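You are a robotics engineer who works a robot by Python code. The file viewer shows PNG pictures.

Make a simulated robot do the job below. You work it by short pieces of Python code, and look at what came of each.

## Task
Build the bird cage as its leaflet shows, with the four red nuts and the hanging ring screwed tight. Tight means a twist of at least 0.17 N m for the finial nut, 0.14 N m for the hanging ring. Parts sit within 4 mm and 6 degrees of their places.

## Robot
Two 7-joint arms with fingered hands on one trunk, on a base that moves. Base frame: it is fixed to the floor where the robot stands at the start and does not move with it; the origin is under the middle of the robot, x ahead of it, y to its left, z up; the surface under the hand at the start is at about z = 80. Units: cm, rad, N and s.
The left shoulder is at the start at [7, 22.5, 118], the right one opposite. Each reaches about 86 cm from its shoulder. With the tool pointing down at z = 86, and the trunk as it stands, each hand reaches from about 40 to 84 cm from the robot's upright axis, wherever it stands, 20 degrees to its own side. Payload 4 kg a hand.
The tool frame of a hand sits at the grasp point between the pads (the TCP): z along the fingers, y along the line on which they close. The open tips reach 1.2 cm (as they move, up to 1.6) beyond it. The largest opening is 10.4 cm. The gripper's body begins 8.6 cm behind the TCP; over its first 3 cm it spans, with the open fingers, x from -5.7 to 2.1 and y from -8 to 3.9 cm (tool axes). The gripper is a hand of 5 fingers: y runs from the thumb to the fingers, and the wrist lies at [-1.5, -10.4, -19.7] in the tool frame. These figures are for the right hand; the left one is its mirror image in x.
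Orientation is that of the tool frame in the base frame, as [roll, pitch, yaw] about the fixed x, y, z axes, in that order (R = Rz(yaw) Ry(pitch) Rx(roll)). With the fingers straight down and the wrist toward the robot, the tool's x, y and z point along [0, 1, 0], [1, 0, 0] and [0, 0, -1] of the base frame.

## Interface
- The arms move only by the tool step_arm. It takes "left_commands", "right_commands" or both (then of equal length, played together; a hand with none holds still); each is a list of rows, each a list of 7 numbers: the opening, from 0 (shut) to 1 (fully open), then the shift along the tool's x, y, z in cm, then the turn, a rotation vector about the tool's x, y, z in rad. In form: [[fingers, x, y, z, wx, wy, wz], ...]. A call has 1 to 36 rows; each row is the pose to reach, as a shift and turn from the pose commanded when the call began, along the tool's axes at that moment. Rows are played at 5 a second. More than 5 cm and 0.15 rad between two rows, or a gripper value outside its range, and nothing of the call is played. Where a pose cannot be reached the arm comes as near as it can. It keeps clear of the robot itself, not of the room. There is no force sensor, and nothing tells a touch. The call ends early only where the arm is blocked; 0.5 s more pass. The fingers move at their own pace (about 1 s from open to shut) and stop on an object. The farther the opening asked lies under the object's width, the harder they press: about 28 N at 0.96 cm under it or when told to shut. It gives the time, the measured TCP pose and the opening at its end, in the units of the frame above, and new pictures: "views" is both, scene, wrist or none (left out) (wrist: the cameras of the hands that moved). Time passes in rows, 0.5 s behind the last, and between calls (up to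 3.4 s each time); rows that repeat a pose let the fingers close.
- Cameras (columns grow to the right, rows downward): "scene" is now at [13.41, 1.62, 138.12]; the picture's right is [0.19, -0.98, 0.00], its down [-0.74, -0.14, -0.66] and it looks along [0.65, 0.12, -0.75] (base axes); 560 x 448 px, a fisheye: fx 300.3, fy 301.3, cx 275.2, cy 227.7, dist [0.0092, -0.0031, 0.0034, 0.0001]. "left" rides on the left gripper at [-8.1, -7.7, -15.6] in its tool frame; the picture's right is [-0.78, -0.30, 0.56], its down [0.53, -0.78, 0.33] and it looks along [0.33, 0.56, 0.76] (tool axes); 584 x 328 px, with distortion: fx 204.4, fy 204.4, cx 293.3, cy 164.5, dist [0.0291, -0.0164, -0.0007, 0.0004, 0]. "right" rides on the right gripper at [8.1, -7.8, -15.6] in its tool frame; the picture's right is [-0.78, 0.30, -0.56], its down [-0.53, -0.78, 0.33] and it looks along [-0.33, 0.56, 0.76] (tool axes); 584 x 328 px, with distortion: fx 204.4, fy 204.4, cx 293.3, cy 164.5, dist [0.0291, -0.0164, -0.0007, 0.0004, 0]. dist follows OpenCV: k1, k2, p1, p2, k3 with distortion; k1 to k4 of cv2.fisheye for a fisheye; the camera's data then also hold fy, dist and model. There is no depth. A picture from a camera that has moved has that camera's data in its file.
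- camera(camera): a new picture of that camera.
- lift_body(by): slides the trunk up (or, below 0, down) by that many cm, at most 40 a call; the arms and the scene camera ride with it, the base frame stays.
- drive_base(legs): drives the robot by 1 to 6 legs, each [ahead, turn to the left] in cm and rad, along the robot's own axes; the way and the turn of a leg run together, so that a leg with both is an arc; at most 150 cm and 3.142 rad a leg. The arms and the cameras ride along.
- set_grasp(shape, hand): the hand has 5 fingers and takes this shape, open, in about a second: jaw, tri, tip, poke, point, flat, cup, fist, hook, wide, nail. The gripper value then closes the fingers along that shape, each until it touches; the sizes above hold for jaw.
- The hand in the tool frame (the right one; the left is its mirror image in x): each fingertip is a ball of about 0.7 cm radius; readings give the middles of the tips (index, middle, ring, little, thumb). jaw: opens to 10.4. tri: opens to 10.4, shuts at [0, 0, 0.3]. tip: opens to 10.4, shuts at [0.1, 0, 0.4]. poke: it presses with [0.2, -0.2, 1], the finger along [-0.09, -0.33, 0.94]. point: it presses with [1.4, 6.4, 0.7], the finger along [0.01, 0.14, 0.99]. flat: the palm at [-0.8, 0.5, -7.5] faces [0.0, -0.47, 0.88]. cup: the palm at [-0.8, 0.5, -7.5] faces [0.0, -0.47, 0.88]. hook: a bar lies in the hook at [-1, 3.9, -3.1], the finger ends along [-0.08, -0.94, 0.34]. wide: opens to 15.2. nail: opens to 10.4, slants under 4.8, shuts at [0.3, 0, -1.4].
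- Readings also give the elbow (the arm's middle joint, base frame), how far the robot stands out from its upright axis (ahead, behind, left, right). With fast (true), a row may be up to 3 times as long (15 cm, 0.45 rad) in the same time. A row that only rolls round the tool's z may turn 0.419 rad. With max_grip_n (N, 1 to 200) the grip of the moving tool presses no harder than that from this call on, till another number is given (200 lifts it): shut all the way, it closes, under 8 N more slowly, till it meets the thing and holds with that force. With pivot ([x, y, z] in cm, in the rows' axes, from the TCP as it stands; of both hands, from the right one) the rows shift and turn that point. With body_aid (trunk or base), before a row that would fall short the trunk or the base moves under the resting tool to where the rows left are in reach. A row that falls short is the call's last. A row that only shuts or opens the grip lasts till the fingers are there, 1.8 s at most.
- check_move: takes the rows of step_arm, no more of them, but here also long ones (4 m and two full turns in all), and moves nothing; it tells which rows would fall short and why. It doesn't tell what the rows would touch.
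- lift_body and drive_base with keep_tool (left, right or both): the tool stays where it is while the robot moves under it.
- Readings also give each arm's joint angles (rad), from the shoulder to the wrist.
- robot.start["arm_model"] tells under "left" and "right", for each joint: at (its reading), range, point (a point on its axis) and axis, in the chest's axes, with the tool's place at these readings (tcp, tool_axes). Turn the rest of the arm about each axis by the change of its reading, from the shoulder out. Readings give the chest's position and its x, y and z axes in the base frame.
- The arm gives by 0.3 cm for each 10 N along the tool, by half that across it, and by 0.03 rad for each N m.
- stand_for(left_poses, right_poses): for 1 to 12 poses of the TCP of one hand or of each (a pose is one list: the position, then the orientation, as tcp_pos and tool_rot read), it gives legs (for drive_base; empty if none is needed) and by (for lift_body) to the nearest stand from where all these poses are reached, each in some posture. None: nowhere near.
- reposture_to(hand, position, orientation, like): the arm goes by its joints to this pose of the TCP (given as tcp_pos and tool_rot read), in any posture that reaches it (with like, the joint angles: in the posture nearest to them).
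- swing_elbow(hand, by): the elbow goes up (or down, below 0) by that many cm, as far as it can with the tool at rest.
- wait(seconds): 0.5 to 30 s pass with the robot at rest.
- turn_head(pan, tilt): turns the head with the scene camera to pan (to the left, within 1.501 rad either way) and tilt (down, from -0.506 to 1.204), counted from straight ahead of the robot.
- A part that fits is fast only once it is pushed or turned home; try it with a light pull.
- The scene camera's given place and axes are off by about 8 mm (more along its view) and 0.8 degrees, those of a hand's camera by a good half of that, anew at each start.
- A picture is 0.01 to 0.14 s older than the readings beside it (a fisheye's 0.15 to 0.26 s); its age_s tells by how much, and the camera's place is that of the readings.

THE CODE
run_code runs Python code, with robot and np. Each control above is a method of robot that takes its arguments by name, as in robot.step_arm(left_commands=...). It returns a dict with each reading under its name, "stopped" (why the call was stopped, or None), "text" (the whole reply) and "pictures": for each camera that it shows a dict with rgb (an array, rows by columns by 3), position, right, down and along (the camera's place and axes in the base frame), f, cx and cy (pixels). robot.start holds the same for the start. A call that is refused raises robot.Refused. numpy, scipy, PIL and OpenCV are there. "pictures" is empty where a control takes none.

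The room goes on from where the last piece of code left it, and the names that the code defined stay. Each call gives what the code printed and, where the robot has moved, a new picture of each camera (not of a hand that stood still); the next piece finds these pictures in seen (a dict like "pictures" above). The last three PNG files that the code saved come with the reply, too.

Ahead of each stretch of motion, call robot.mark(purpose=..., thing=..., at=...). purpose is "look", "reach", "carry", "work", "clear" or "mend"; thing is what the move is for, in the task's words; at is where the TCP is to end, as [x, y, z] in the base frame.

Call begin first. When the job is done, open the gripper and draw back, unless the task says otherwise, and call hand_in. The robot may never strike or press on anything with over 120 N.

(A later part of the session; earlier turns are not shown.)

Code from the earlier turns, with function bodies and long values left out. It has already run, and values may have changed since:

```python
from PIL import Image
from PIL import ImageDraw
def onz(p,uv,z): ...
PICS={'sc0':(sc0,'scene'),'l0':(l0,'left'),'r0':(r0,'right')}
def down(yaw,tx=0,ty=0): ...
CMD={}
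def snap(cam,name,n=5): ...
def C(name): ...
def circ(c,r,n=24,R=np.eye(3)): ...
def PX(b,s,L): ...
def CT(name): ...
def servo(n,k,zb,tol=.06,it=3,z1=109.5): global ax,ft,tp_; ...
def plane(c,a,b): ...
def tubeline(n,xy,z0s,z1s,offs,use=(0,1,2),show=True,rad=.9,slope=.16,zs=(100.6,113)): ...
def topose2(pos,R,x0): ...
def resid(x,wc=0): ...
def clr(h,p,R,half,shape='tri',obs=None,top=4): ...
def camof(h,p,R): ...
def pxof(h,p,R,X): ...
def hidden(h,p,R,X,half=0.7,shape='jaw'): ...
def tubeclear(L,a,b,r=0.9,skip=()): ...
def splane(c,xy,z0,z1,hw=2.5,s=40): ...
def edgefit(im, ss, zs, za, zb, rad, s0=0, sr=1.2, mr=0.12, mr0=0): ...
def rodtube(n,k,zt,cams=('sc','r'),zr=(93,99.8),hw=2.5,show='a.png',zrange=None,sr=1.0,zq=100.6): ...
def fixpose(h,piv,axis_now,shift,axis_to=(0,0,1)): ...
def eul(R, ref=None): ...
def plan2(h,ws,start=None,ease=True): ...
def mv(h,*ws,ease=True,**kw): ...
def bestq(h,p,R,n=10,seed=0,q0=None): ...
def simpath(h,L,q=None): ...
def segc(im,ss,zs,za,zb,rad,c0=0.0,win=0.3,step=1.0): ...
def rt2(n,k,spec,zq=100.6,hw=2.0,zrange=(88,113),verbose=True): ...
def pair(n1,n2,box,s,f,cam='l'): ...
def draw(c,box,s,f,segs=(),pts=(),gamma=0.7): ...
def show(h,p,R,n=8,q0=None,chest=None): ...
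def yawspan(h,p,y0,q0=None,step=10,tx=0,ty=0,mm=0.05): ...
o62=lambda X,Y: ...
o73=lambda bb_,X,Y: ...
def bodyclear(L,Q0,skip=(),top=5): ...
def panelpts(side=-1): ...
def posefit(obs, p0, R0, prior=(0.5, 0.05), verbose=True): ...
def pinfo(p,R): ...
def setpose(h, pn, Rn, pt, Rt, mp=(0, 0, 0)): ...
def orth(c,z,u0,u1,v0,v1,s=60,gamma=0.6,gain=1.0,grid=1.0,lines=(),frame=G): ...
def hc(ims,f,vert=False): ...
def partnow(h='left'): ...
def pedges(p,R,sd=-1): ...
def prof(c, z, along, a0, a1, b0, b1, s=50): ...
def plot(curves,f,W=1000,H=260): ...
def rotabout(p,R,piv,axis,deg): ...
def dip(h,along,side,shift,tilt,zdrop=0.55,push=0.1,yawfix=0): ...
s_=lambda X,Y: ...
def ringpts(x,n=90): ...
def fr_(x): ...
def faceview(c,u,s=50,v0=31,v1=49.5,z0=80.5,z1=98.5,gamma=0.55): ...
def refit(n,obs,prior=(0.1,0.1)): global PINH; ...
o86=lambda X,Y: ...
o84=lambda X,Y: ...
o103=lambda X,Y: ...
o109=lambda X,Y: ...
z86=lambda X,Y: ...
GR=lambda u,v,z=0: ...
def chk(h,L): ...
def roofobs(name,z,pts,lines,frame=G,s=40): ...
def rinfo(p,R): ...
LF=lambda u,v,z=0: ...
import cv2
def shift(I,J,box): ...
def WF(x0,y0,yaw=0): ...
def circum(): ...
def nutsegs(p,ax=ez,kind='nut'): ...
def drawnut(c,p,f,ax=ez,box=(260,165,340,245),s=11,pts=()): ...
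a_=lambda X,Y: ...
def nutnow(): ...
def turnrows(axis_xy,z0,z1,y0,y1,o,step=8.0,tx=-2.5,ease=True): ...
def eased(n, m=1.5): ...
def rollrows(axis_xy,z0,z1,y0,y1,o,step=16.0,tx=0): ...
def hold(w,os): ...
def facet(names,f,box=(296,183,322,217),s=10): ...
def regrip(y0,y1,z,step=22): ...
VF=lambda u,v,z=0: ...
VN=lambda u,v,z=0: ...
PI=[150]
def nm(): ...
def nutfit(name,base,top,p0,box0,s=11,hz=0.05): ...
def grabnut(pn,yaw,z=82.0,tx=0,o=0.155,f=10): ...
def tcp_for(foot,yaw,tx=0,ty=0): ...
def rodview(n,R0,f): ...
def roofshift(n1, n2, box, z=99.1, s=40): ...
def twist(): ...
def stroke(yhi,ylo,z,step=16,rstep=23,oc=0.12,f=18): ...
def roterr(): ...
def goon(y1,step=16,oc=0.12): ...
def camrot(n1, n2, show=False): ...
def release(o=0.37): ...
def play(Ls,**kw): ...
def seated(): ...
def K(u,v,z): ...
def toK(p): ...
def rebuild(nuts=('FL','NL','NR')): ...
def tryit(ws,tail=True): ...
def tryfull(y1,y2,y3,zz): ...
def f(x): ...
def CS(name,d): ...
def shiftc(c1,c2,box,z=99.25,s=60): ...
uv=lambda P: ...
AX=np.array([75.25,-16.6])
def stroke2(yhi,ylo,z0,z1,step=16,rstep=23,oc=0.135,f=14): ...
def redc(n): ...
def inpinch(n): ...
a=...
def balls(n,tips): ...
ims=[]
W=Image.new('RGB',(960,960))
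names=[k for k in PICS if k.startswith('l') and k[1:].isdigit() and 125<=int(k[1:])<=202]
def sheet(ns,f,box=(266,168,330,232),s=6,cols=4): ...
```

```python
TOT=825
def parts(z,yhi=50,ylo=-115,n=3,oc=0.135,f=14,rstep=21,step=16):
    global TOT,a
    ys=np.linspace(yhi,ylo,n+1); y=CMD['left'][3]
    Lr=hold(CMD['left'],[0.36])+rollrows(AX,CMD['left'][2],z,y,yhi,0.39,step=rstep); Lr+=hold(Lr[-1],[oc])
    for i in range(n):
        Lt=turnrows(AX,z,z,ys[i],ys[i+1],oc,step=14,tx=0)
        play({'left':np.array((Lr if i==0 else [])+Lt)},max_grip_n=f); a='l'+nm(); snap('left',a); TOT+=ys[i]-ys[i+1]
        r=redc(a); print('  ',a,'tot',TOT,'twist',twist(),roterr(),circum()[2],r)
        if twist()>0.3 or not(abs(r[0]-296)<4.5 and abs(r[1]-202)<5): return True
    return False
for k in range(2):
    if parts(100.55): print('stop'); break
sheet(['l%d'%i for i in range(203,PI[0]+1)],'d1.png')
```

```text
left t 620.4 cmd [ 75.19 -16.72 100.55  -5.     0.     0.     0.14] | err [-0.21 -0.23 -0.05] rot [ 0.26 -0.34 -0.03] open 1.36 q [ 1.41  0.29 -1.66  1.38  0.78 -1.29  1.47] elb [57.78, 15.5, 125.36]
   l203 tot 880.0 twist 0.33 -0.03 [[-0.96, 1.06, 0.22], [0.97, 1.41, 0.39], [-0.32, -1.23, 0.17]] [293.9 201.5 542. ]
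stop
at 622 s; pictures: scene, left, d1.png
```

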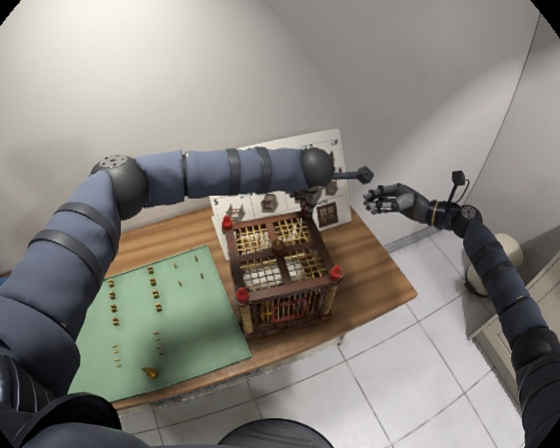

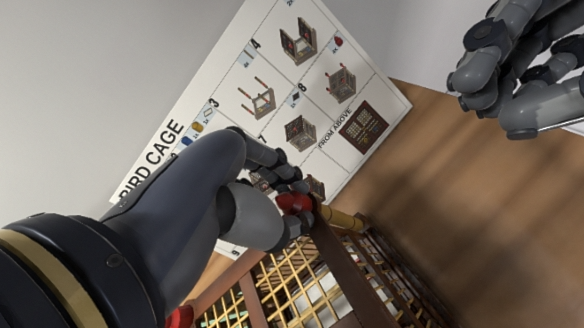

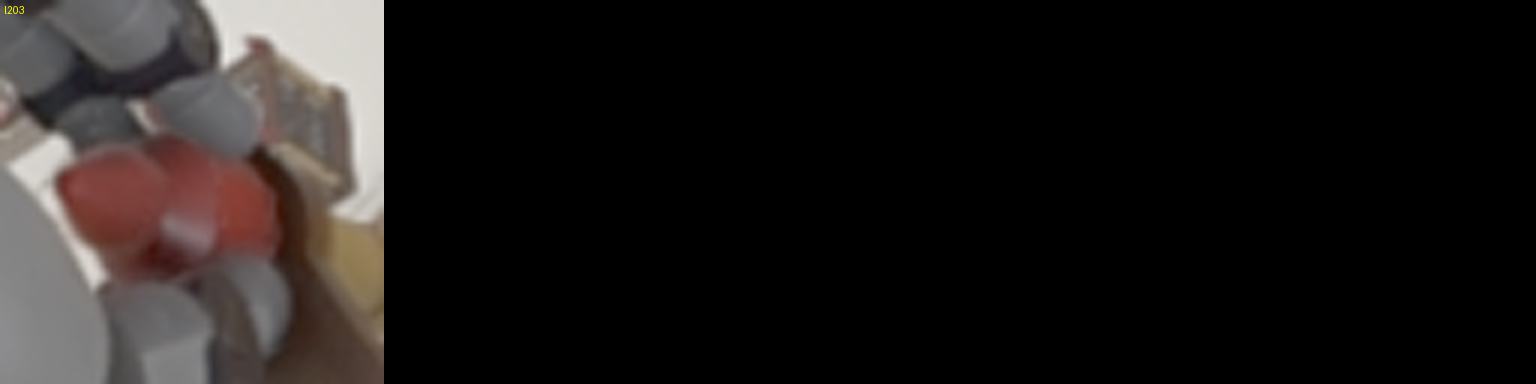

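```python
for n in ['l131','l134','l139','l142','l143','l147','l164','l165','l166','l167','l168','l182','l184','l185','l186','l187','l188','l189','l198','l199','l200','l201','l202','l203']:
    rd=PICS[n][0]['read']; T=np.array(rd['left_fingertips'])[[0,1,4]]; w=PICS[n][0]['cmd']['left']; print(n,w[[2,3,6]].round(2),rd['left_tcp_pos'][2],rd['left_opening'],T.tolist())
c=C(a); print(c['position'],CT(a)['position'])
p=np.r_[AX+[-0.1,-0.12],99.3]
S=nutsegs(p)+[(x,y,'lime') for x,y in zip(circ(np.r_[p[:2],99.25],1.55,40,np.eye(3))[:-1:2],circ(np.r_[p[:2],99.25],1.55,40,np.eye(3))[1::2])]
draw(c,(266,168,336,238),13,'d1.png',S,[],gamma=0.5)
draw(c,(266,168,336,238),13,'d2.png',[],[],gamma=0.5)
```

```text
l131 [ 100.69 -175.      0.16] 100.97 1.78 [[-0.85, 1.67, 0.37], [1.0, 1.73, 0.42], [-0.02, -1.44, 0.26]]
l134 [ 100.55 -175.      0.16] 100.69 1.8 [[-0.89, 1.45, 0.38], [0.95, 1.71, 0.4], [-0.05, -1.5, 0.26]]
l139 [ 100.3  -175.      0.16] 100.47 1.94 [[-0.88, 1.62, 0.3], [0.88, 1.59, 0.42], [-0.11, -1.56, 0.15]]
l142 [100.45 -85.     0.12] 100.56 2.06 [[-0.97, 1.58, 0.32], [0.93, 1.6, 0.31], [0.04, -1.67, 0.26]]
l143 [ 100.45 -103.      0.12] 100.56 1.95 [[-0.97, 1.58, 0.32], [0.93, 1.6, 0.31], [-0.06, -1.49, 0.28]]
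l147 [ 100.45 -180.      0.12] 100.61 1.78 [[-0.91, 1.62, 0.33], [0.92, 1.62, 0.43], [0.08, -1.54, 0.25]]
l164 [ 100.58 -255.      0.12] 100.62 1.76 [[-0.92, 1.46, 0.23], [0.89, 1.73, 0.36], [0.03, -1.45, 0.31]]
l165 [ 100.58 -255.      0.12] 100.67 1.91 [[-0.9, 1.58, 0.27], [0.92, 1.54, 0.29], [-0.04, -1.52, 0.21]]
l166 [ 100.52 -255.      0.12] 100.62 1.05 [[-0.89, 1.04, 0.36], [0.87, 1.39, 0.48], [-0.03, -1.52, 0.29]]
l167 [ 100.5  -130.      0.12] 100.6 1.83 [[-0.91, 1.37, 0.25], [0.9, 1.61, 0.23], [-0.11, -1.54, 0.23]]
l168 [ 100.5  -255.      0.12] 100.58 1.78 [[-0.96, 1.32, 0.28], [0.9, 1.61, 0.23], [-0.05, -1.48, 0.29]]
l182 [ 100.72 -180.      0.16] 100.9 2.02 [[-0.89, 1.64, 0.3], [0.92, 1.64, 0.31], [-0.1, -1.48, 0.22]]
l184 [ 100.68 -182.      0.14] 100.69 1.56 [[-0.88, 1.47, 0.41], [0.76, 1.54, 0.34], [0.06, -1.53, 0.3]]
l185 [ 100.65 -182.      0.14] 100.73 1.11 [[-0.96, 1.11, 0.49], [0.93, 1.36, 0.36], [0.03, -1.48, 0.34]]
l186 [ 100.62 -182.      0.14] 100.67 1.31 [[-0.89, 1.28, 0.38], [0.79, 1.39, 0.32], [-0.01, -1.36, 0.31]]
l187 [ 100.58 -182.      0.14] 100.69 1.37 [[-0.83, 1.43, 0.4], [0.85, 1.45, 0.43], [0.06, -1.48, 0.27]]
l188 [ 100.55 -182.      0.14] 100.3 1.34 [[-0.87, 1.39, 0.49], [0.91, 1.42, 0.44], [0.06, -1.48, 0.27]]
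l189 [100.52 -66.     0.14] 100.46 1.44 [[-0.87, 1.39, 0.49], [0.95, 1.44, 0.29], [0.06, -1.48, 0.27]]
l198 [ 100.92 -115.      0.16] 100.95 1.82 [[-0.84, 1.3, 0.39], [0.81, 1.47, 0.42], [0.02, -1.84, 0.34]]
l199 [ 100.6  -115.      0.14] 100.72 1.83 [[-0.89, 1.39, 0.27], [0.88, 1.43, 0.39], [-0.19, -1.57, 0.17]]
l200 [ 100.6  -115.      0.14] 100.64 1.59 [[-0.77, 1.28, 0.27], [0.91, 1.44, 0.3], [0.0, -1.5, 0.33]]
l201 [ 100.58 -115.      0.14] 100.57 1.15 [[-0.93, 1.32, 0.39], [0.9, 1.24, 0.37], [0.0, -1.5, 0.33]]
l202 [ 100.58 -115.      0.14] 100.59 1.35 [[-0.93, 1.32, 0.39], [0.9, 1.24, 0.37], [0.0, -1.5, 0.33]]
l203 [100.55  -5.     0.14] 100.5 1.36 [[-0.96, 1.06, 0.22], [0.97, 1.41, 0.39], [-0.32, -1.23, 0.17]]
[ 66.79 -24.07 116.28] [ 66.9  -24.03 116.29]
at 622 s; pictures: d1.png, d2.png
```

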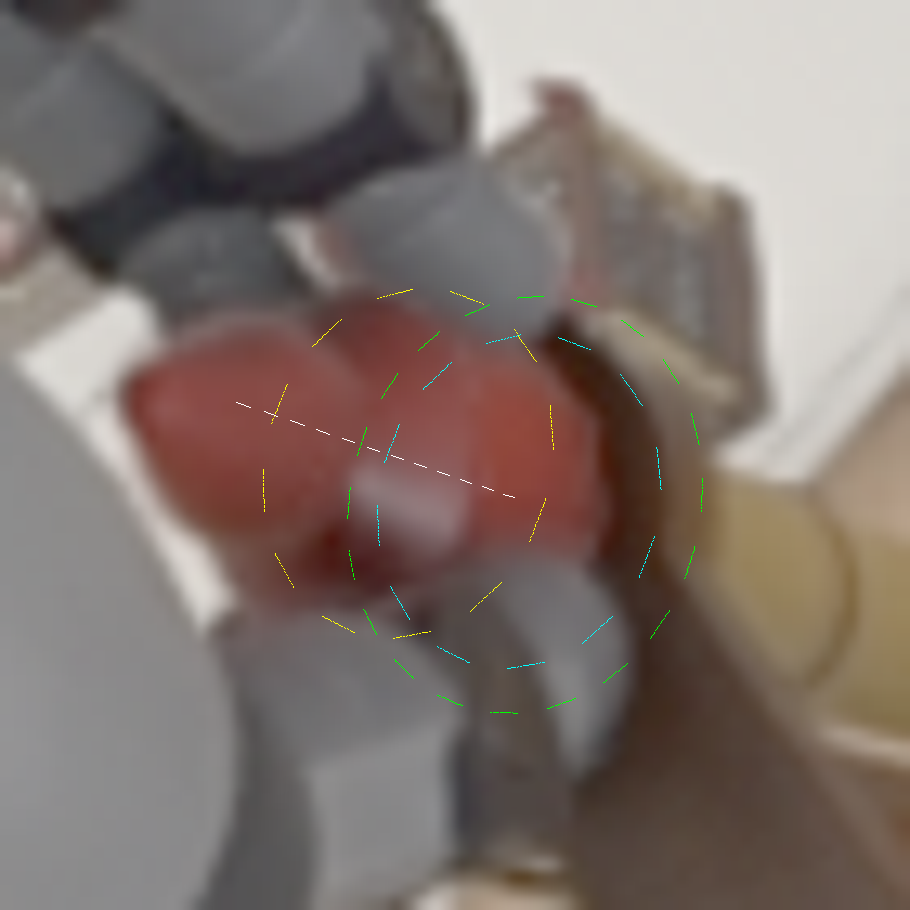

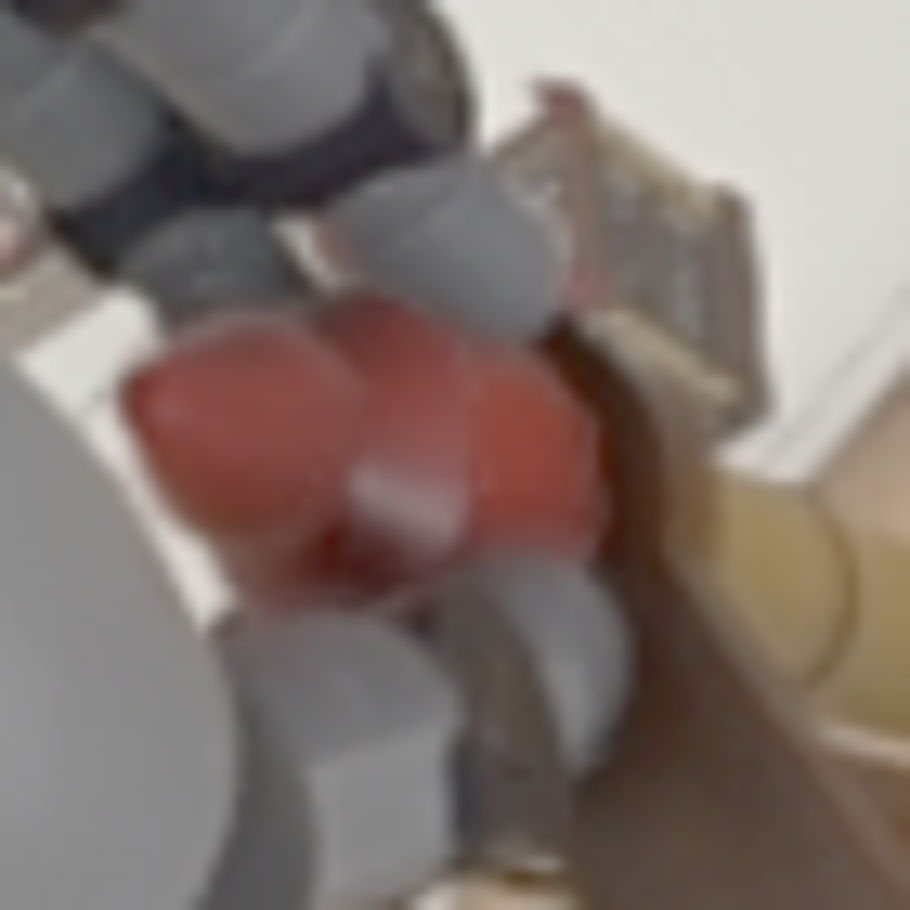

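```python
ims=[]
for n in ['l198','l199','l200','l201','l202']:
    im=PICS[n][0]['rgb'][182:222,280:326].astype(np.float32); g=im[...,0]; g=cv2.resize(g,None,fx=11,fy=11,interpolation=cv2.INTER_CUBIC)
    g=g-cv2.GaussianBlur(g,(0,0),28); ims.append(np.clip(128+g*6,0,255).astype(np.uint8))
ims.append(ims[0]*0)
Image.fromarray(np.vstack([np.hstack(ims[:3]),np.hstack(ims[3:])])).save('d1.png')
```

```text
at 622 s; pictures: d1.png
```

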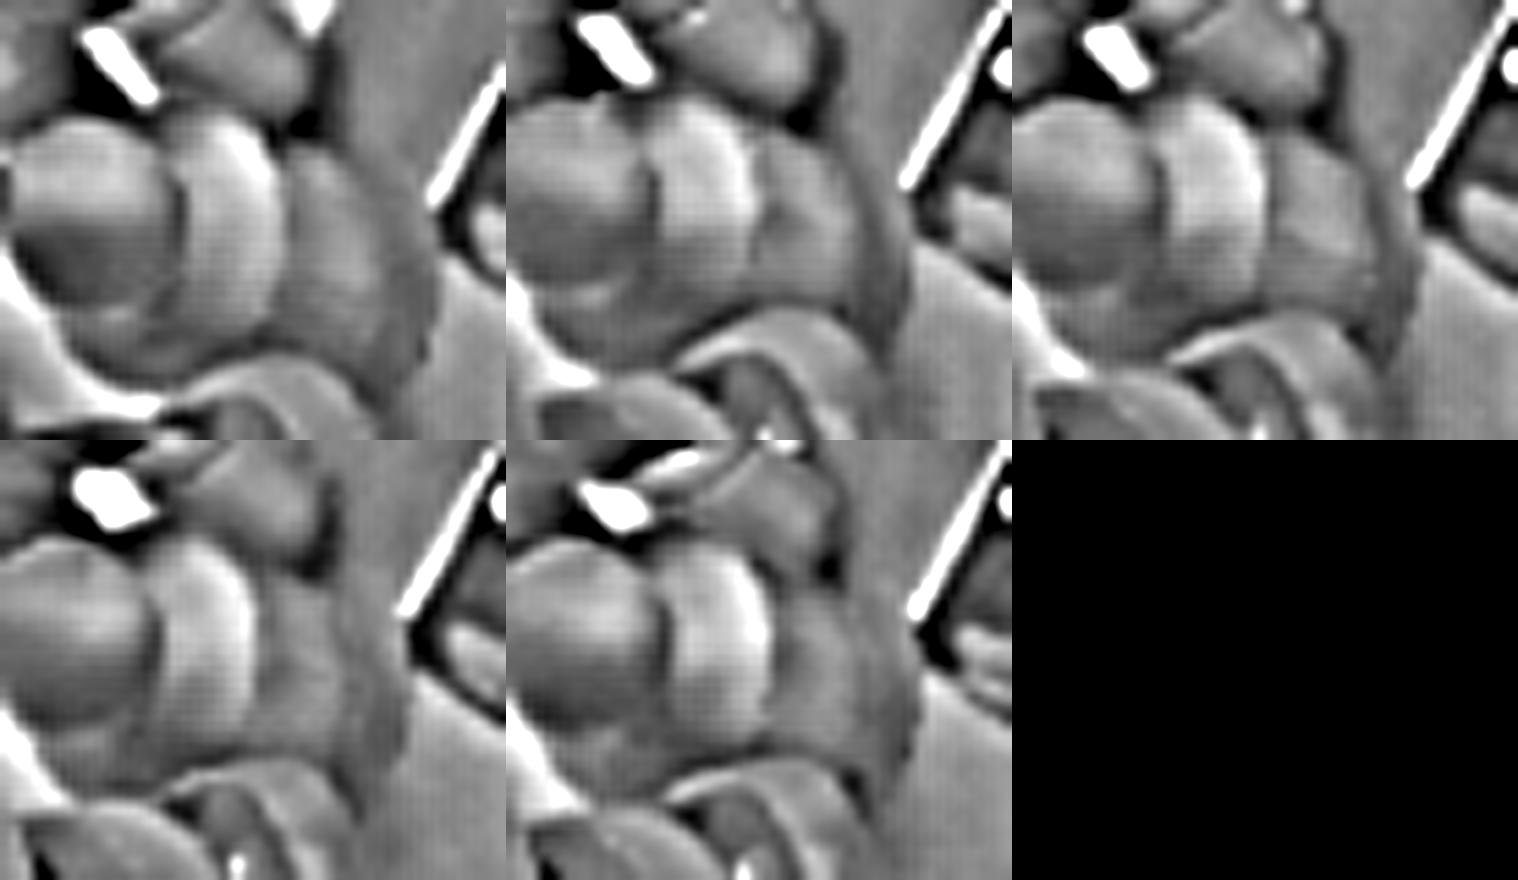

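```python
def tipfind(n):
    im=PICS[n][0]['rgb'].astype(float); x0,y0=265,180; sub=cv2.resize(im[y0:y0+45,x0:x0+60].astype(np.float32),None,fx=8,fy=8,interpolation=cv2.INTER_CUBIC)
    m=(sub[...,0]>1.45*sub[...,1])&(sub[...,0]>1.45*sub[...,2])&(sub[...,1]<1.45*sub[...,2]+8)&(sub[...,0]>20)
    m=cv2.morphologyEx(m.astype(np.uint8),cv2.MORPH_OPEN,np.ones((7,7),np.uint8)); nl,lab,st,_=cv2.connectedComponentsWithStats(m); k=1+st[1:,4].argmax()
    ys,xs=np.nonzero(lab==k); s=-(xs*0.95+ys*0.31); j=s>s.max()-6
    return np.array([x0+(xs[j].mean()+.5)/8-.5,y0+(ys[j].mean()+.5)/8-.5])
for n,zf in (('l196',100.55),('l197',100.05),('l198',99.65),('l199',99.62),('l200',99.58),('l201',99.55),('l202',99.5),('l203',99.5),('l139',99.35),('l147',99.3),('l142',99.3),('l137',99.4),('l164',99.55),('l167',99.4),('l184',99.55),('l187',99.4)):
    uv=tipfind(n); c=CT(n); w=PICS[n][0]['cmd']['left']; rd=PICS[n][0]['read']; dz=rd['left_tcp_pos'][2]-w[2]
    P=onz(c,uv,zf+3.9-dz); print(n,w[3],uv.round(1),'axis(cmd)',np.round(P[:2],2),'tool',(down(*w[3:6]).T@(P-w[:3])).round(2),round(dz,2))
```

```text
l196 50.00000000000001 [278.9 199.4] axis(cmd) [ 75.18 -16.71] tool [ 0.15 -0.07 -2.47] 0.46
l197 50.00000000000001 [278.4 200.3] axis(cmd) [ 75.13 -16.51] tool [ 0.22 -0.12 -2.48] 0.0
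l198 -115.0 [277.8 198.6] axis(cmd) [ 75.32 -16.54] tool [ 0.15 -0.03 -2.6 ] 0.03
l199 -115.0 [275.7 197. ] axis(cmd) [ 75.29 -16.67] tool [ 0.18  0.1  -2.8 ] 0.12
l200 -115.0 [275.5 196.2] axis(cmd) [ 75.23 -16.69] tool [ 0.14  0.14 -2.84] 0.04
l201 -115.0 [276.3 196.1] axis(cmd) [ 75.17 -16.6 ] tool [ 0.04  0.08 -2.88] -0.01
l202 -115.0 [276.3 196.9] axis(cmd) [ 75.24 -16.61] tool [ 0.12  0.06 -2.81] 0.01
l203 -5.0 [275.4 197.5] axis(cmd) [ 75.21 -16.56] tool [ 0.16  0.01 -2.9 ] -0.05
l139 -175.0 [273.  193.9] axis(cmd) [69.89  0.05] tool [ 0.36  0.51 -2.78] 0.17
l147 -180.0 [271.3 197.3] axis(cmd) [69.93 -0.31] tool [ 0.74  0.43 -2.59] 0.16
l142 -85.0 [274.5 194.9] axis(cmd) [70.44  0.02] tool [ 0.33  0.42 -2.64] 0.11
l137 -15.0 [274.4 196.7] axis(cmd) [70.34  0.4 ] tool [ 0.33  0.22 -2.74] 0.19
l164 -255.0 [274.8 197.3] axis(cmd) [52.3  -6.07] tool [ 0.25  0.1  -2.83] 0.04
l167 -130.0 [269.2 196.3] axis(cmd) [52.74 -6.72] tool [ 0.84  0.55 -2.7 ] 0.1
l184 -182.0 [276.7 195.2] axis(cmd) [ 58.84 -23.79] tool [ 0.06  0.21 -2.76] 0.01
l187 -182.0 [277.7 194. ] axis(cmd) [ 58.7  -23.75] tool [ 0.03  0.34 -2.61] 0.11
at 622 s; pictures: none, as the robot has not moved
```

```python
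a0=a
a=goon(-23,step=12,oc=0.135); TOT+=18; print(redc(a))
sheet([a0,a],'d1.png',box=(270,172,330,228),s=12,cols=2)
```

```text
left t 622.5 cmd [ 75.16 -16.69 100.55 -23.     0.     0.     0.14] | err [-0.09 -0.13  0.21] rot [ 0.25 -0.01 -0.08] open 1.5 q [ 1.41  0.37 -1.67  1.42  0.85 -1.08  1.16] elb [57.93, 18.01, 126.28]
l204 twist 0.03 -0.08 (array([0.13, 0.09]), 1.69, [[-0.9, 1.43, 0.41], [0.9, 1.6, 0.49], [-0.03, -1.59, 0.31]])
[293.8 202.  607. ]
at 622 s; pictures: scene, left, d1.png
```

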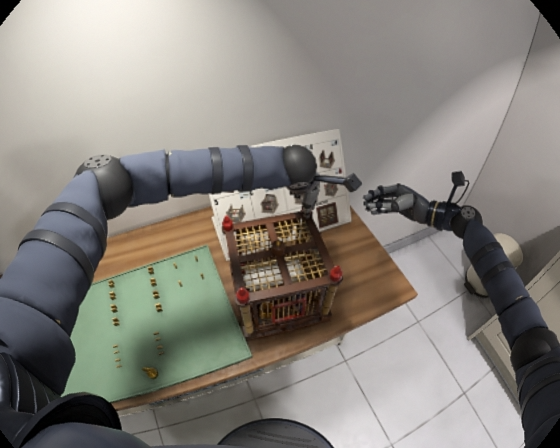

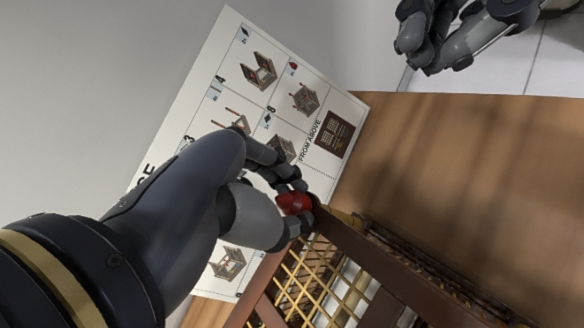

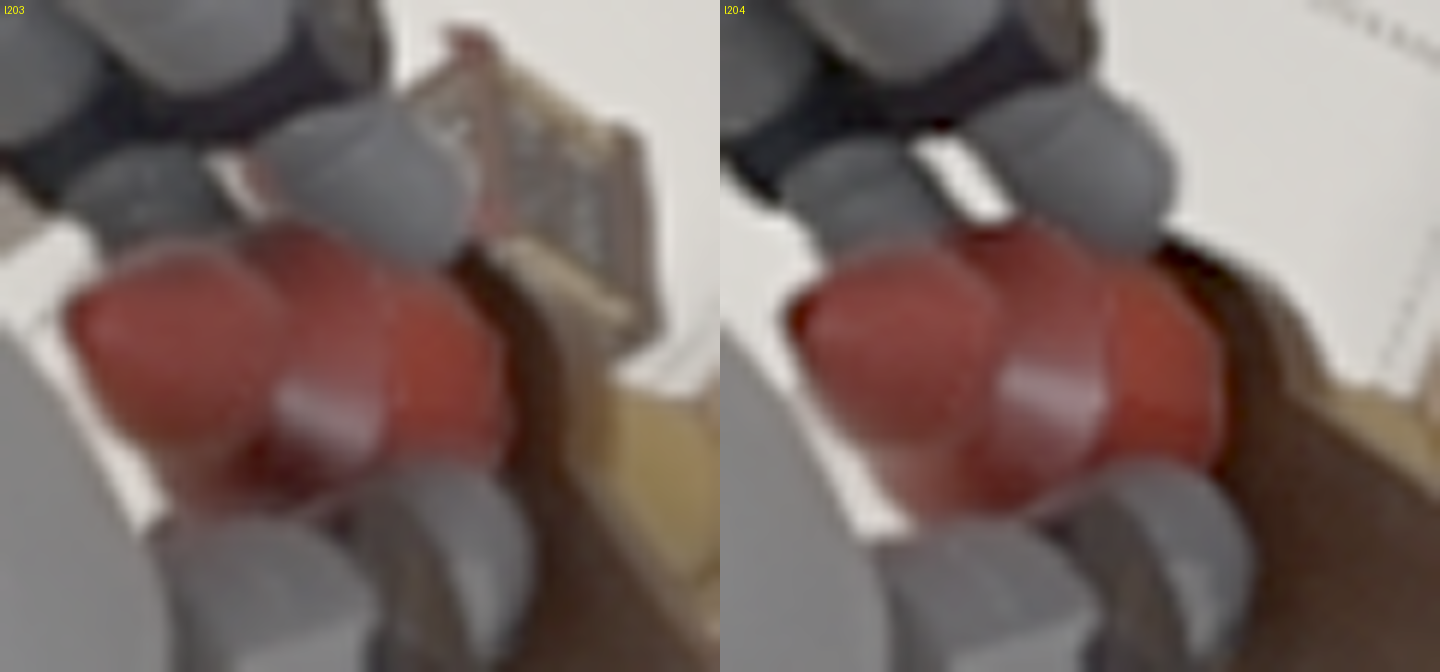

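```python
def step_to(y1,pre=(),z=None,oc=0.135,f=14,y0=None):
    global TOT,a
    w=CMD['left']; z=w[2] if z is None else z; y0=w[3] if y0 is None else y0
    play({'left':np.array(list(pre)+turnrows(AX,z,z,y0,y1,oc,step=14,tx=0))},max_grip_n=f); a='l'+nm(); snap('left',a); TOT+=y0-y1
    r=redc(a); print('   ',a,'tot',TOT,'twist',twist(),roterr(),circum()[2],r)
    return twist()>0.3 or not(abs(r[0]-296)<4.5 and abs(r[1]-202)<5)
def rundown(z,yhi,ylo,part=55,maxtot=2000,oc=0.135,rstep=21):
    while TOT<maxtot:
        y=CMD['left'][3]; pre=[]
        if y<=ylo+1:
            pre=hold(CMD['left'],[0.36])+rollrows(AX,CMD['left'][2],z,y,yhi,0.39,step=rstep); pre+=hold(pre[-1],[oc]); y=yhi
        n=int(np.ceil((y-ylo)/part-1e-6)); y1=y-(y-ylo)/n
        if step_to(y1,pre,z,oc,y0=y): return True
    return False
print(rundown(100.55,50,-115,maxtot=1320))
```

```text
left t 623.9 cmd [ 75.12 -16.6  100.55 -69.     0.     0.     0.14] | err [-0.21 -0.09  0.01] rot [ 0.05 -0.04  0.03] open 1.49 q [ 1.38  0.44 -1.6   1.24  1.51 -0.77 -0.12] elb [57.7, 19.98, 125.33]
    l205 tot 944.0 twist 0.12 0.03 [[-0.85, 1.24, 0.39], [0.91, 1.38, 0.33], [-0.09, -1.62, 0.32]] [293.2 202.6 600. ]
left t 625.5 cmd [  75.16  -16.5   100.55 -115.      0.      0.      0.14] | err [-0.23 -0.04  0.02] rot [ 0.11 -0.24 -0.1 ] open 1.34 q [ 1.33  0.18 -1.38  0.63  1.95 -1.3  -1.38] elb [56.58, 11.69, 124.28]
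    l206 tot 990.0 twist 0.17 -0.1 [[-0.89, 1.22, 0.45], [0.91, 1.38, 0.33], [-0.16, -1.58, 0.29]] [296.7 200.7 578. ]
left t 630.8 cmd [ 75.19 -16.72 100.55  -5.     0.     0.     0.14] | err [-0.15 -0.17 -0.04] rot [-0.15 -0.37 -0.09] open 1.53 q [ 1.41  0.29 -1.68  1.37  0.79 -1.27  1.48] elb [57.95, 15.26, 125.95]
    l207 tot 1045.0 twist 0.26 -0.09 [[-0.96, 1.08, 0.35], [0.91, 1.38, 0.33], [-0.28, -1.31, 0.19]] [291.  200.5 453. ]
True
at 631 s; pictures: scene, left
```

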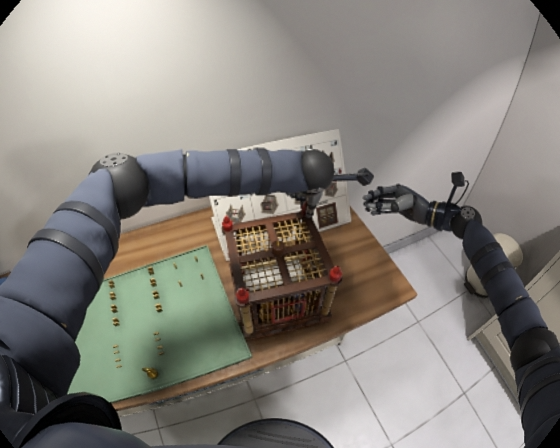

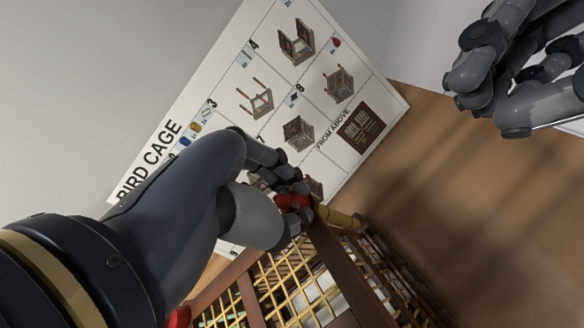

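```python
b='l'+nm(); snap('left',b)
sheet(['l203',a,b],'d1.png',box=(266,172,330,232),s=8,cols=3); print(tipfind('l203'),tipfind(a),tipfind(b))
print(camrot('l203',a))
```

```text
[275.38 197.51] [273.56 197.61] [273.55 197.56]
l203 l207 pts 185 20 rot [-0.17  0.27 -0.35] tcp shift [-0.45 -0.22  0.52] med res 0.1
(array([-0.17,  0.27, -0.35]), array([-0.45, -0.22,  0.52]))
at 631 s; pictures: d1.png
```

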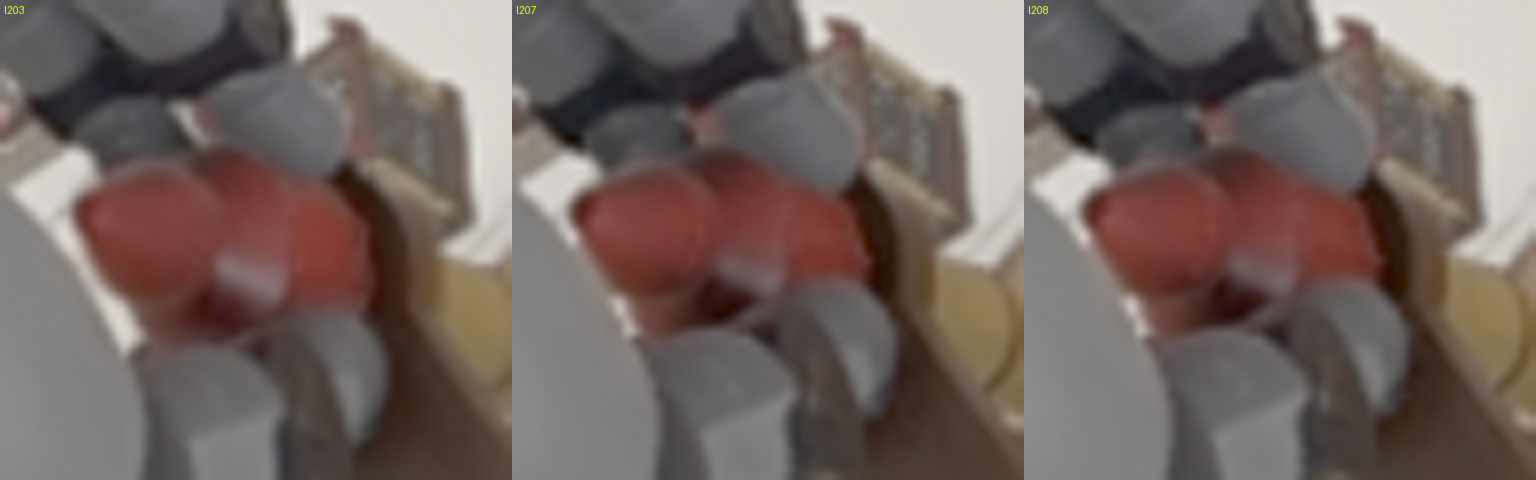

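```python
for n in ('l204','l205','l206','l207'):
    uv=tipfind(n); c=CT(n); w=PICS[n][0]['cmd']['left']; P=onz(c,uv,99.45+3.9); print(n,w[3],uv.round(1),np.round(P[:2],2),(down(*w[3:6]).T@(P-w[:3])).round(2))
AX=np.array([75.3,-16.47]); NINH=np.array([0.06,0.05,1.2])
print(step_to(-23))
sheet([b,a],'d1.png',box=(266,172,330,232),s=8,cols=3); print(tipfind(a))
```

```text
l204 -23.0 [275.5 197.6] [ 75.29 -16.52] [ 0.21  0.05 -2.8 ]
l205 -69.0 [275.2 199. ] [ 75.36 -16.46] [ 0.27 -0.04 -2.8 ]
l206 -115.0 [274.6 199.7] [ 75.51 -16.59] [ 0.35 -0.07 -2.8 ]
l207 -5.0 [273.6 197.6] [ 75.38 -16.34] [ 0.39  0.16 -2.8 ]
Traceback (most recent call last):
  File "code334", line 4, in <module>
    print(step_to(-23))
          ~~~~~~~^^^^^
  File "code332", line 4, in step_to
    play({'left':np.array(list(pre)+turnrows(AX,z,z,y0,y1,oc,step=14,tx=0))},max_grip_n=f); a='l'+nm(); snap('left',a); TOT+=y0-y1
    ~~~~^^^^^^^^^^^^^^^^^^^^^^^^^^^^^^^^^^^^^^^^^^^^^^^^^^^^^^^^^^^^^^^^^^^^^^^^^^^^^^^^^^
  File "code284", line 7, in play
    r=upd(robot.step_arm(**a,**kw))
          ~~~~~~~~~~~~~~^^^^^^^^^^
Refused: row 1 steps farther than a row can; nothing moved
at 631 s; pictures: scene
```

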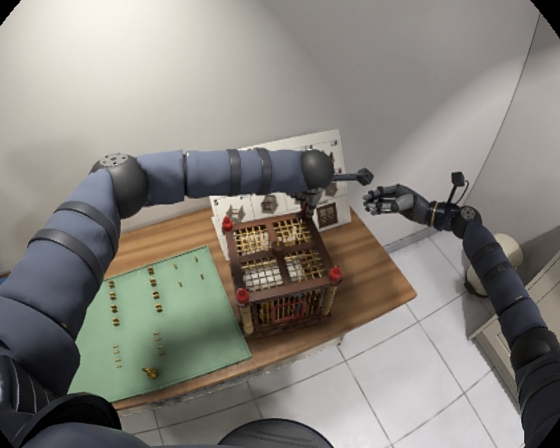

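```python
AX=np.array([75.35,-16.48]); NINH=np.array([0.08,0.05,1.2])
pre=turnrows(AX,100.55,100.55,-5,-12,0.135,step=8,tx=0); TOT+=7
print(step_to(-40,pre,y0=-12))
sheet([b,a],'d1.png',box=(266,172,330,232),s=8,cols=3); print(tipfind(a))
```

```text
left t 632.4 cmd [ 75.26 -16.51 100.55 -40.     0.     0.     0.14] | err [-0.23 -0.34 -0.01] rot [ 0.06  0.07 -0.1 ] open 1.17 q [ 1.42  0.43 -1.69  1.4   1.01 -0.86  0.8 ] elb [57.36, 19.92, 126.75]
    l209 tot 1080.0 twist 0.31 -0.1 [[-0.88, 1.36, 0.39], [0.88, 1.24, 0.37], [-0.31, -1.7, 0.39]] [294.6 202.4 624. ]
True
[276.33 197.85]
at 633 s; pictures: scene, left, d1.png
```

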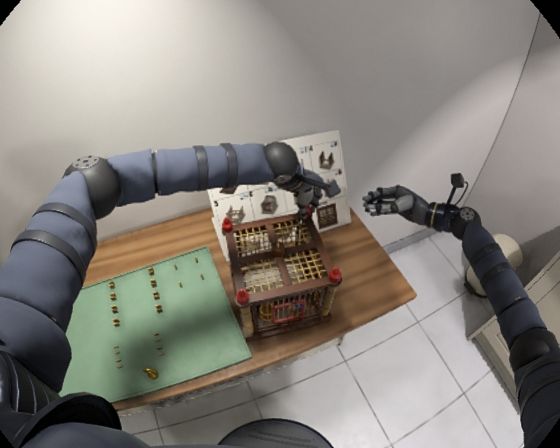

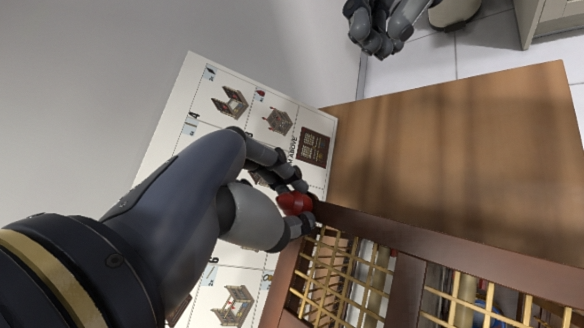

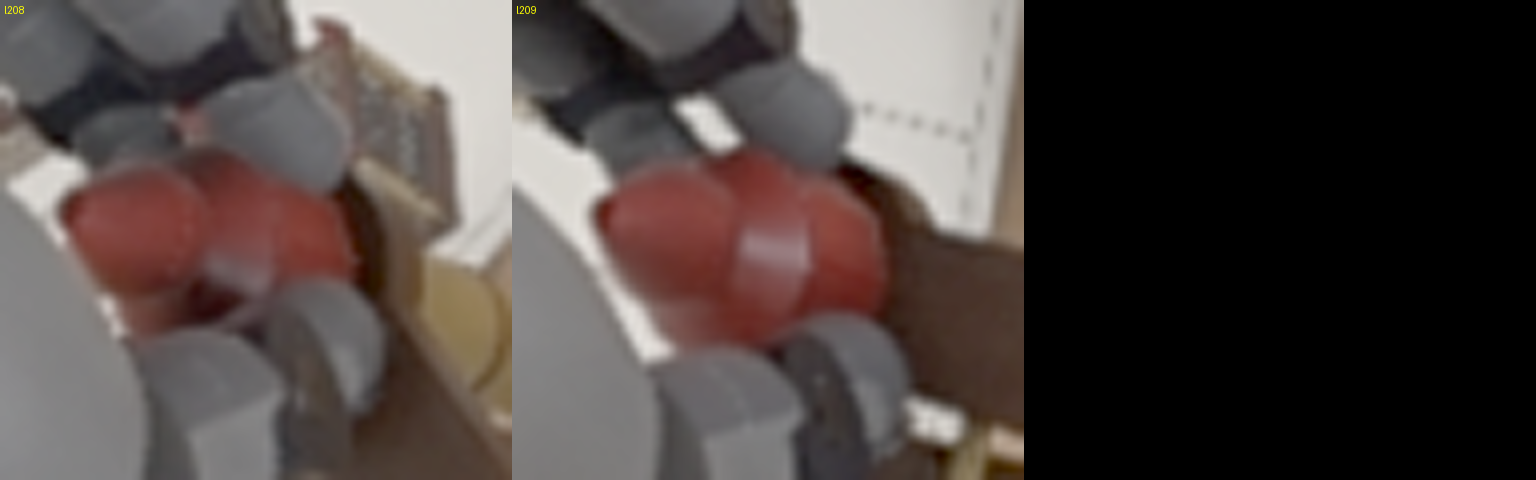

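```python
b=a; print(step_to(-58))
sheet([b,a],'d1.png',box=(270,172,330,228),s=12,cols=2); print(tipfind(a))
```

```text
left t 633.6 cmd [ 75.26 -16.48 100.55 -58.     0.     0.     0.14] | err [ 0.06 -0.    0.12] rot [ 0.31 -0.01  0.2 ] open 1.52 q [ 1.42  0.45 -1.69  1.31  1.32 -0.74  0.26] elb [57.62, 20.54, 126.81]
    l210 tot 1098.0 twist -0.01 0.2 [[-0.9, 1.68, 0.44], [0.78, 1.47, 0.28], [-0.05, -1.64, 0.34]] [298.4 199.7 655. ]
False
[279.8 193.8]
at 634 s; pictures: scene, left, d1.png
```

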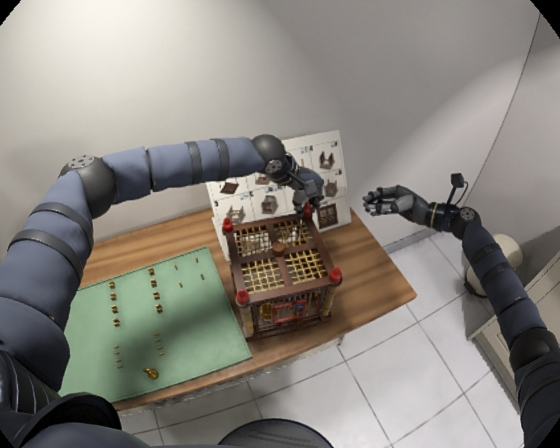

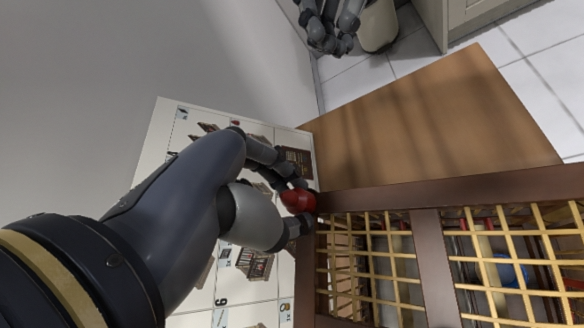

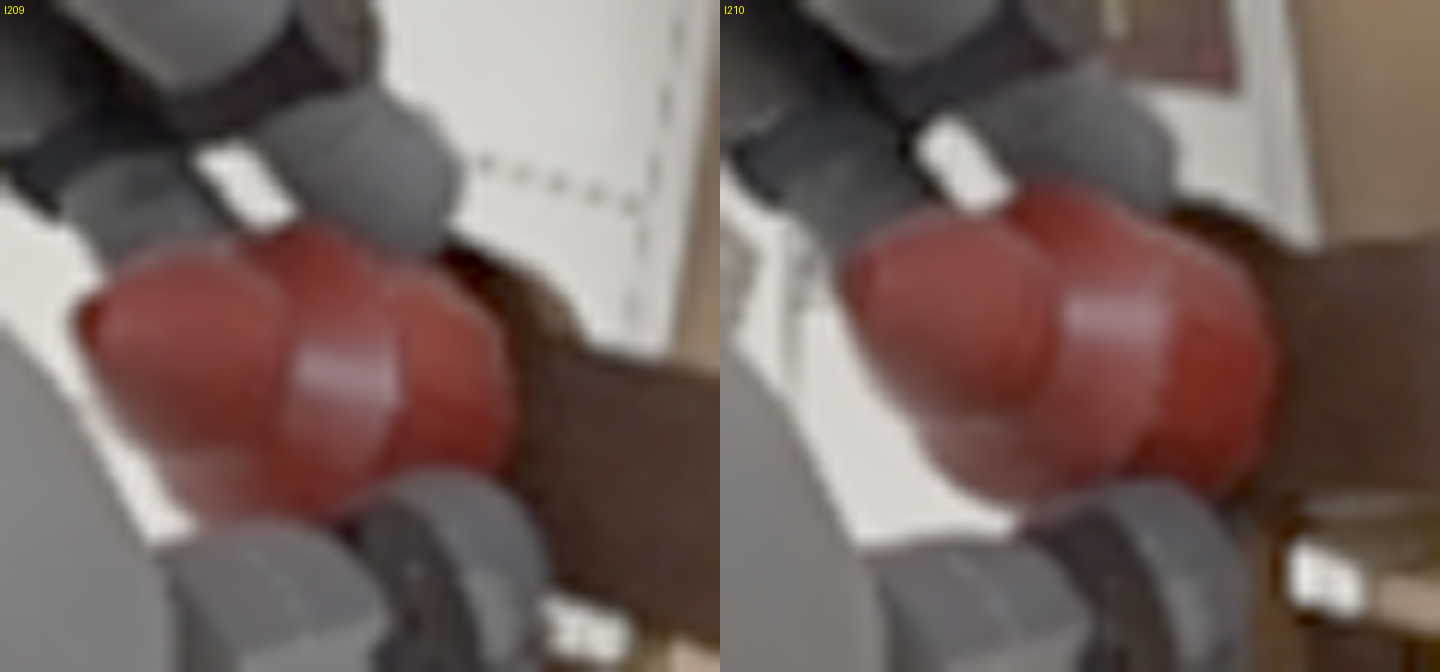

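```python
def step_to(y1,pre=(),z=None,oc=0.135,f=14,y0=None,st=11.5):
    global TOT,a
    w=CMD['left']; z=w[2] if z is None else z; y0=w[3] if y0 is None else y0
    play({'left':np.array(list(pre)+turnrows(AX,z,z,y0,y1,oc,step=st,tx=0))},max_grip_n=f); a='l'+nm(); snap('left',a); TOT+=y0-y1
    t=tipfind(a); print('   ',a,'tot',TOT,'twist',twist(),roterr(),circum()[2],t.round(1))
    return twist()>0.38 or not(abs(t[0]-277)<5 and abs(t[1]-196.5)<5)
print(rundown(100.52,50,-115,part=57,maxtot=1480))
```

```text
left t 635.1 cmd [  75.3   -16.4   100.52 -115.      0.      0.      0.14] | err [-0.15 -0.01  0.24] rot [-0.13  0.06  0.25] open 1.27 q [ 1.33  0.17 -1.37  0.61  1.94 -1.31 -1.4 ] elb [56.71, 11.54, 124.4]
    l211 tot 1155.0 twist 0.11 0.25 [[-0.85, 1.37, 0.43], [0.95, 1.51, 0.4], [-0.06, -1.45, 0.29]] [277.4 194.6]
left t 640.7 cmd [ 75.29 -16.56 100.52  -5.     0.     0.     0.14] | err [-0.17 -0.11 -0.07] rot [ 0.04 -0.21 -0.2 ] open 1.43 q [ 1.38  0.3  -1.63  1.37  0.76 -1.29  1.45] elb [57.58, 15.49, 124.97]
    l212 tot 1210.0 twist 0.37 -0.2 [[-0.73, 1.12, 0.39], [0.9, 1.32, 0.31], [-0.28, -1.27, 0.25]] [278.4 193.7]
left t 642.7 cmd [ 75.26 -16.48 100.52 -60.     0.     0.     0.14] | err [-0.19 -0.1   0.02] rot [-0.36 -0.14 -0.21] open 1.47 q [ 1.39  0.45 -1.62  1.31  1.34 -0.76  0.17] elb [57.57, 20.44, 125.95]
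    l213 tot 1265.0 twist 0.24 -0.21 [[-0.83, 1.43, 0.43], [0.96, 1.34, 0.42], [-0.17, -1.45, 0.21]] [278.2 193.6]
left t 644.5 cmd [  75.3   -16.4   100.52 -115.      0.      0.      0.14] | err [-0.07  0.03  0.05] rot [ 0.08 -0.04  0.08] open 1.18 q [ 1.32  0.16 -1.34  0.6   1.92 -1.32 -1.39] elb [56.83, 11.21, 124.01]
    l214 tot 1320.0 twist -0.09 0.08 [[-1.09, 1.26, 0.42], [0.91, 1.22, 0.41], [0.0, -1.17, 0.31]] [276.3 194.8]
left t 649.7 cmd [ 75.29 -16.56 100.52  -5.     0.     0.     0.14] | err [-0.23 -0.36  0.08] rot [ 0.04 -0.15 -0.37] open 1.23 q [ 1.41  0.29 -1.67  1.37  0.79 -1.27  1.46] elb [57.58, 15.29, 125.8]
    l215 tot 1375.0 twist 0.51 -0.37 [[-0.77, 1.01, 0.31], [0.91, 1.22, 0.41], [-0.44, -1.29, 0.19]] [275.2 197.7]
True
at 650 s; pictures: scene, left
```

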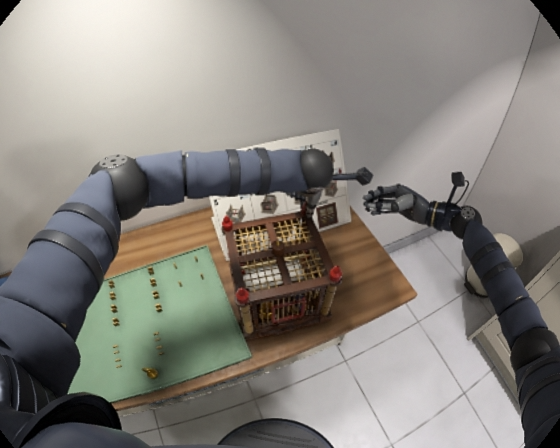

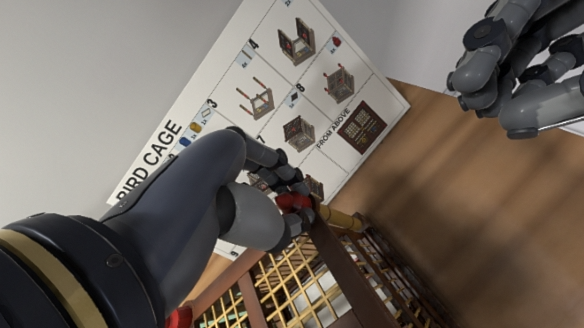

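```python
sheet(['l203','l207','l212','l215'],'d1.png',box=(270,172,332,224),s=12,cols=2)
```

```text
at 650 s; pictures: d1.png
```

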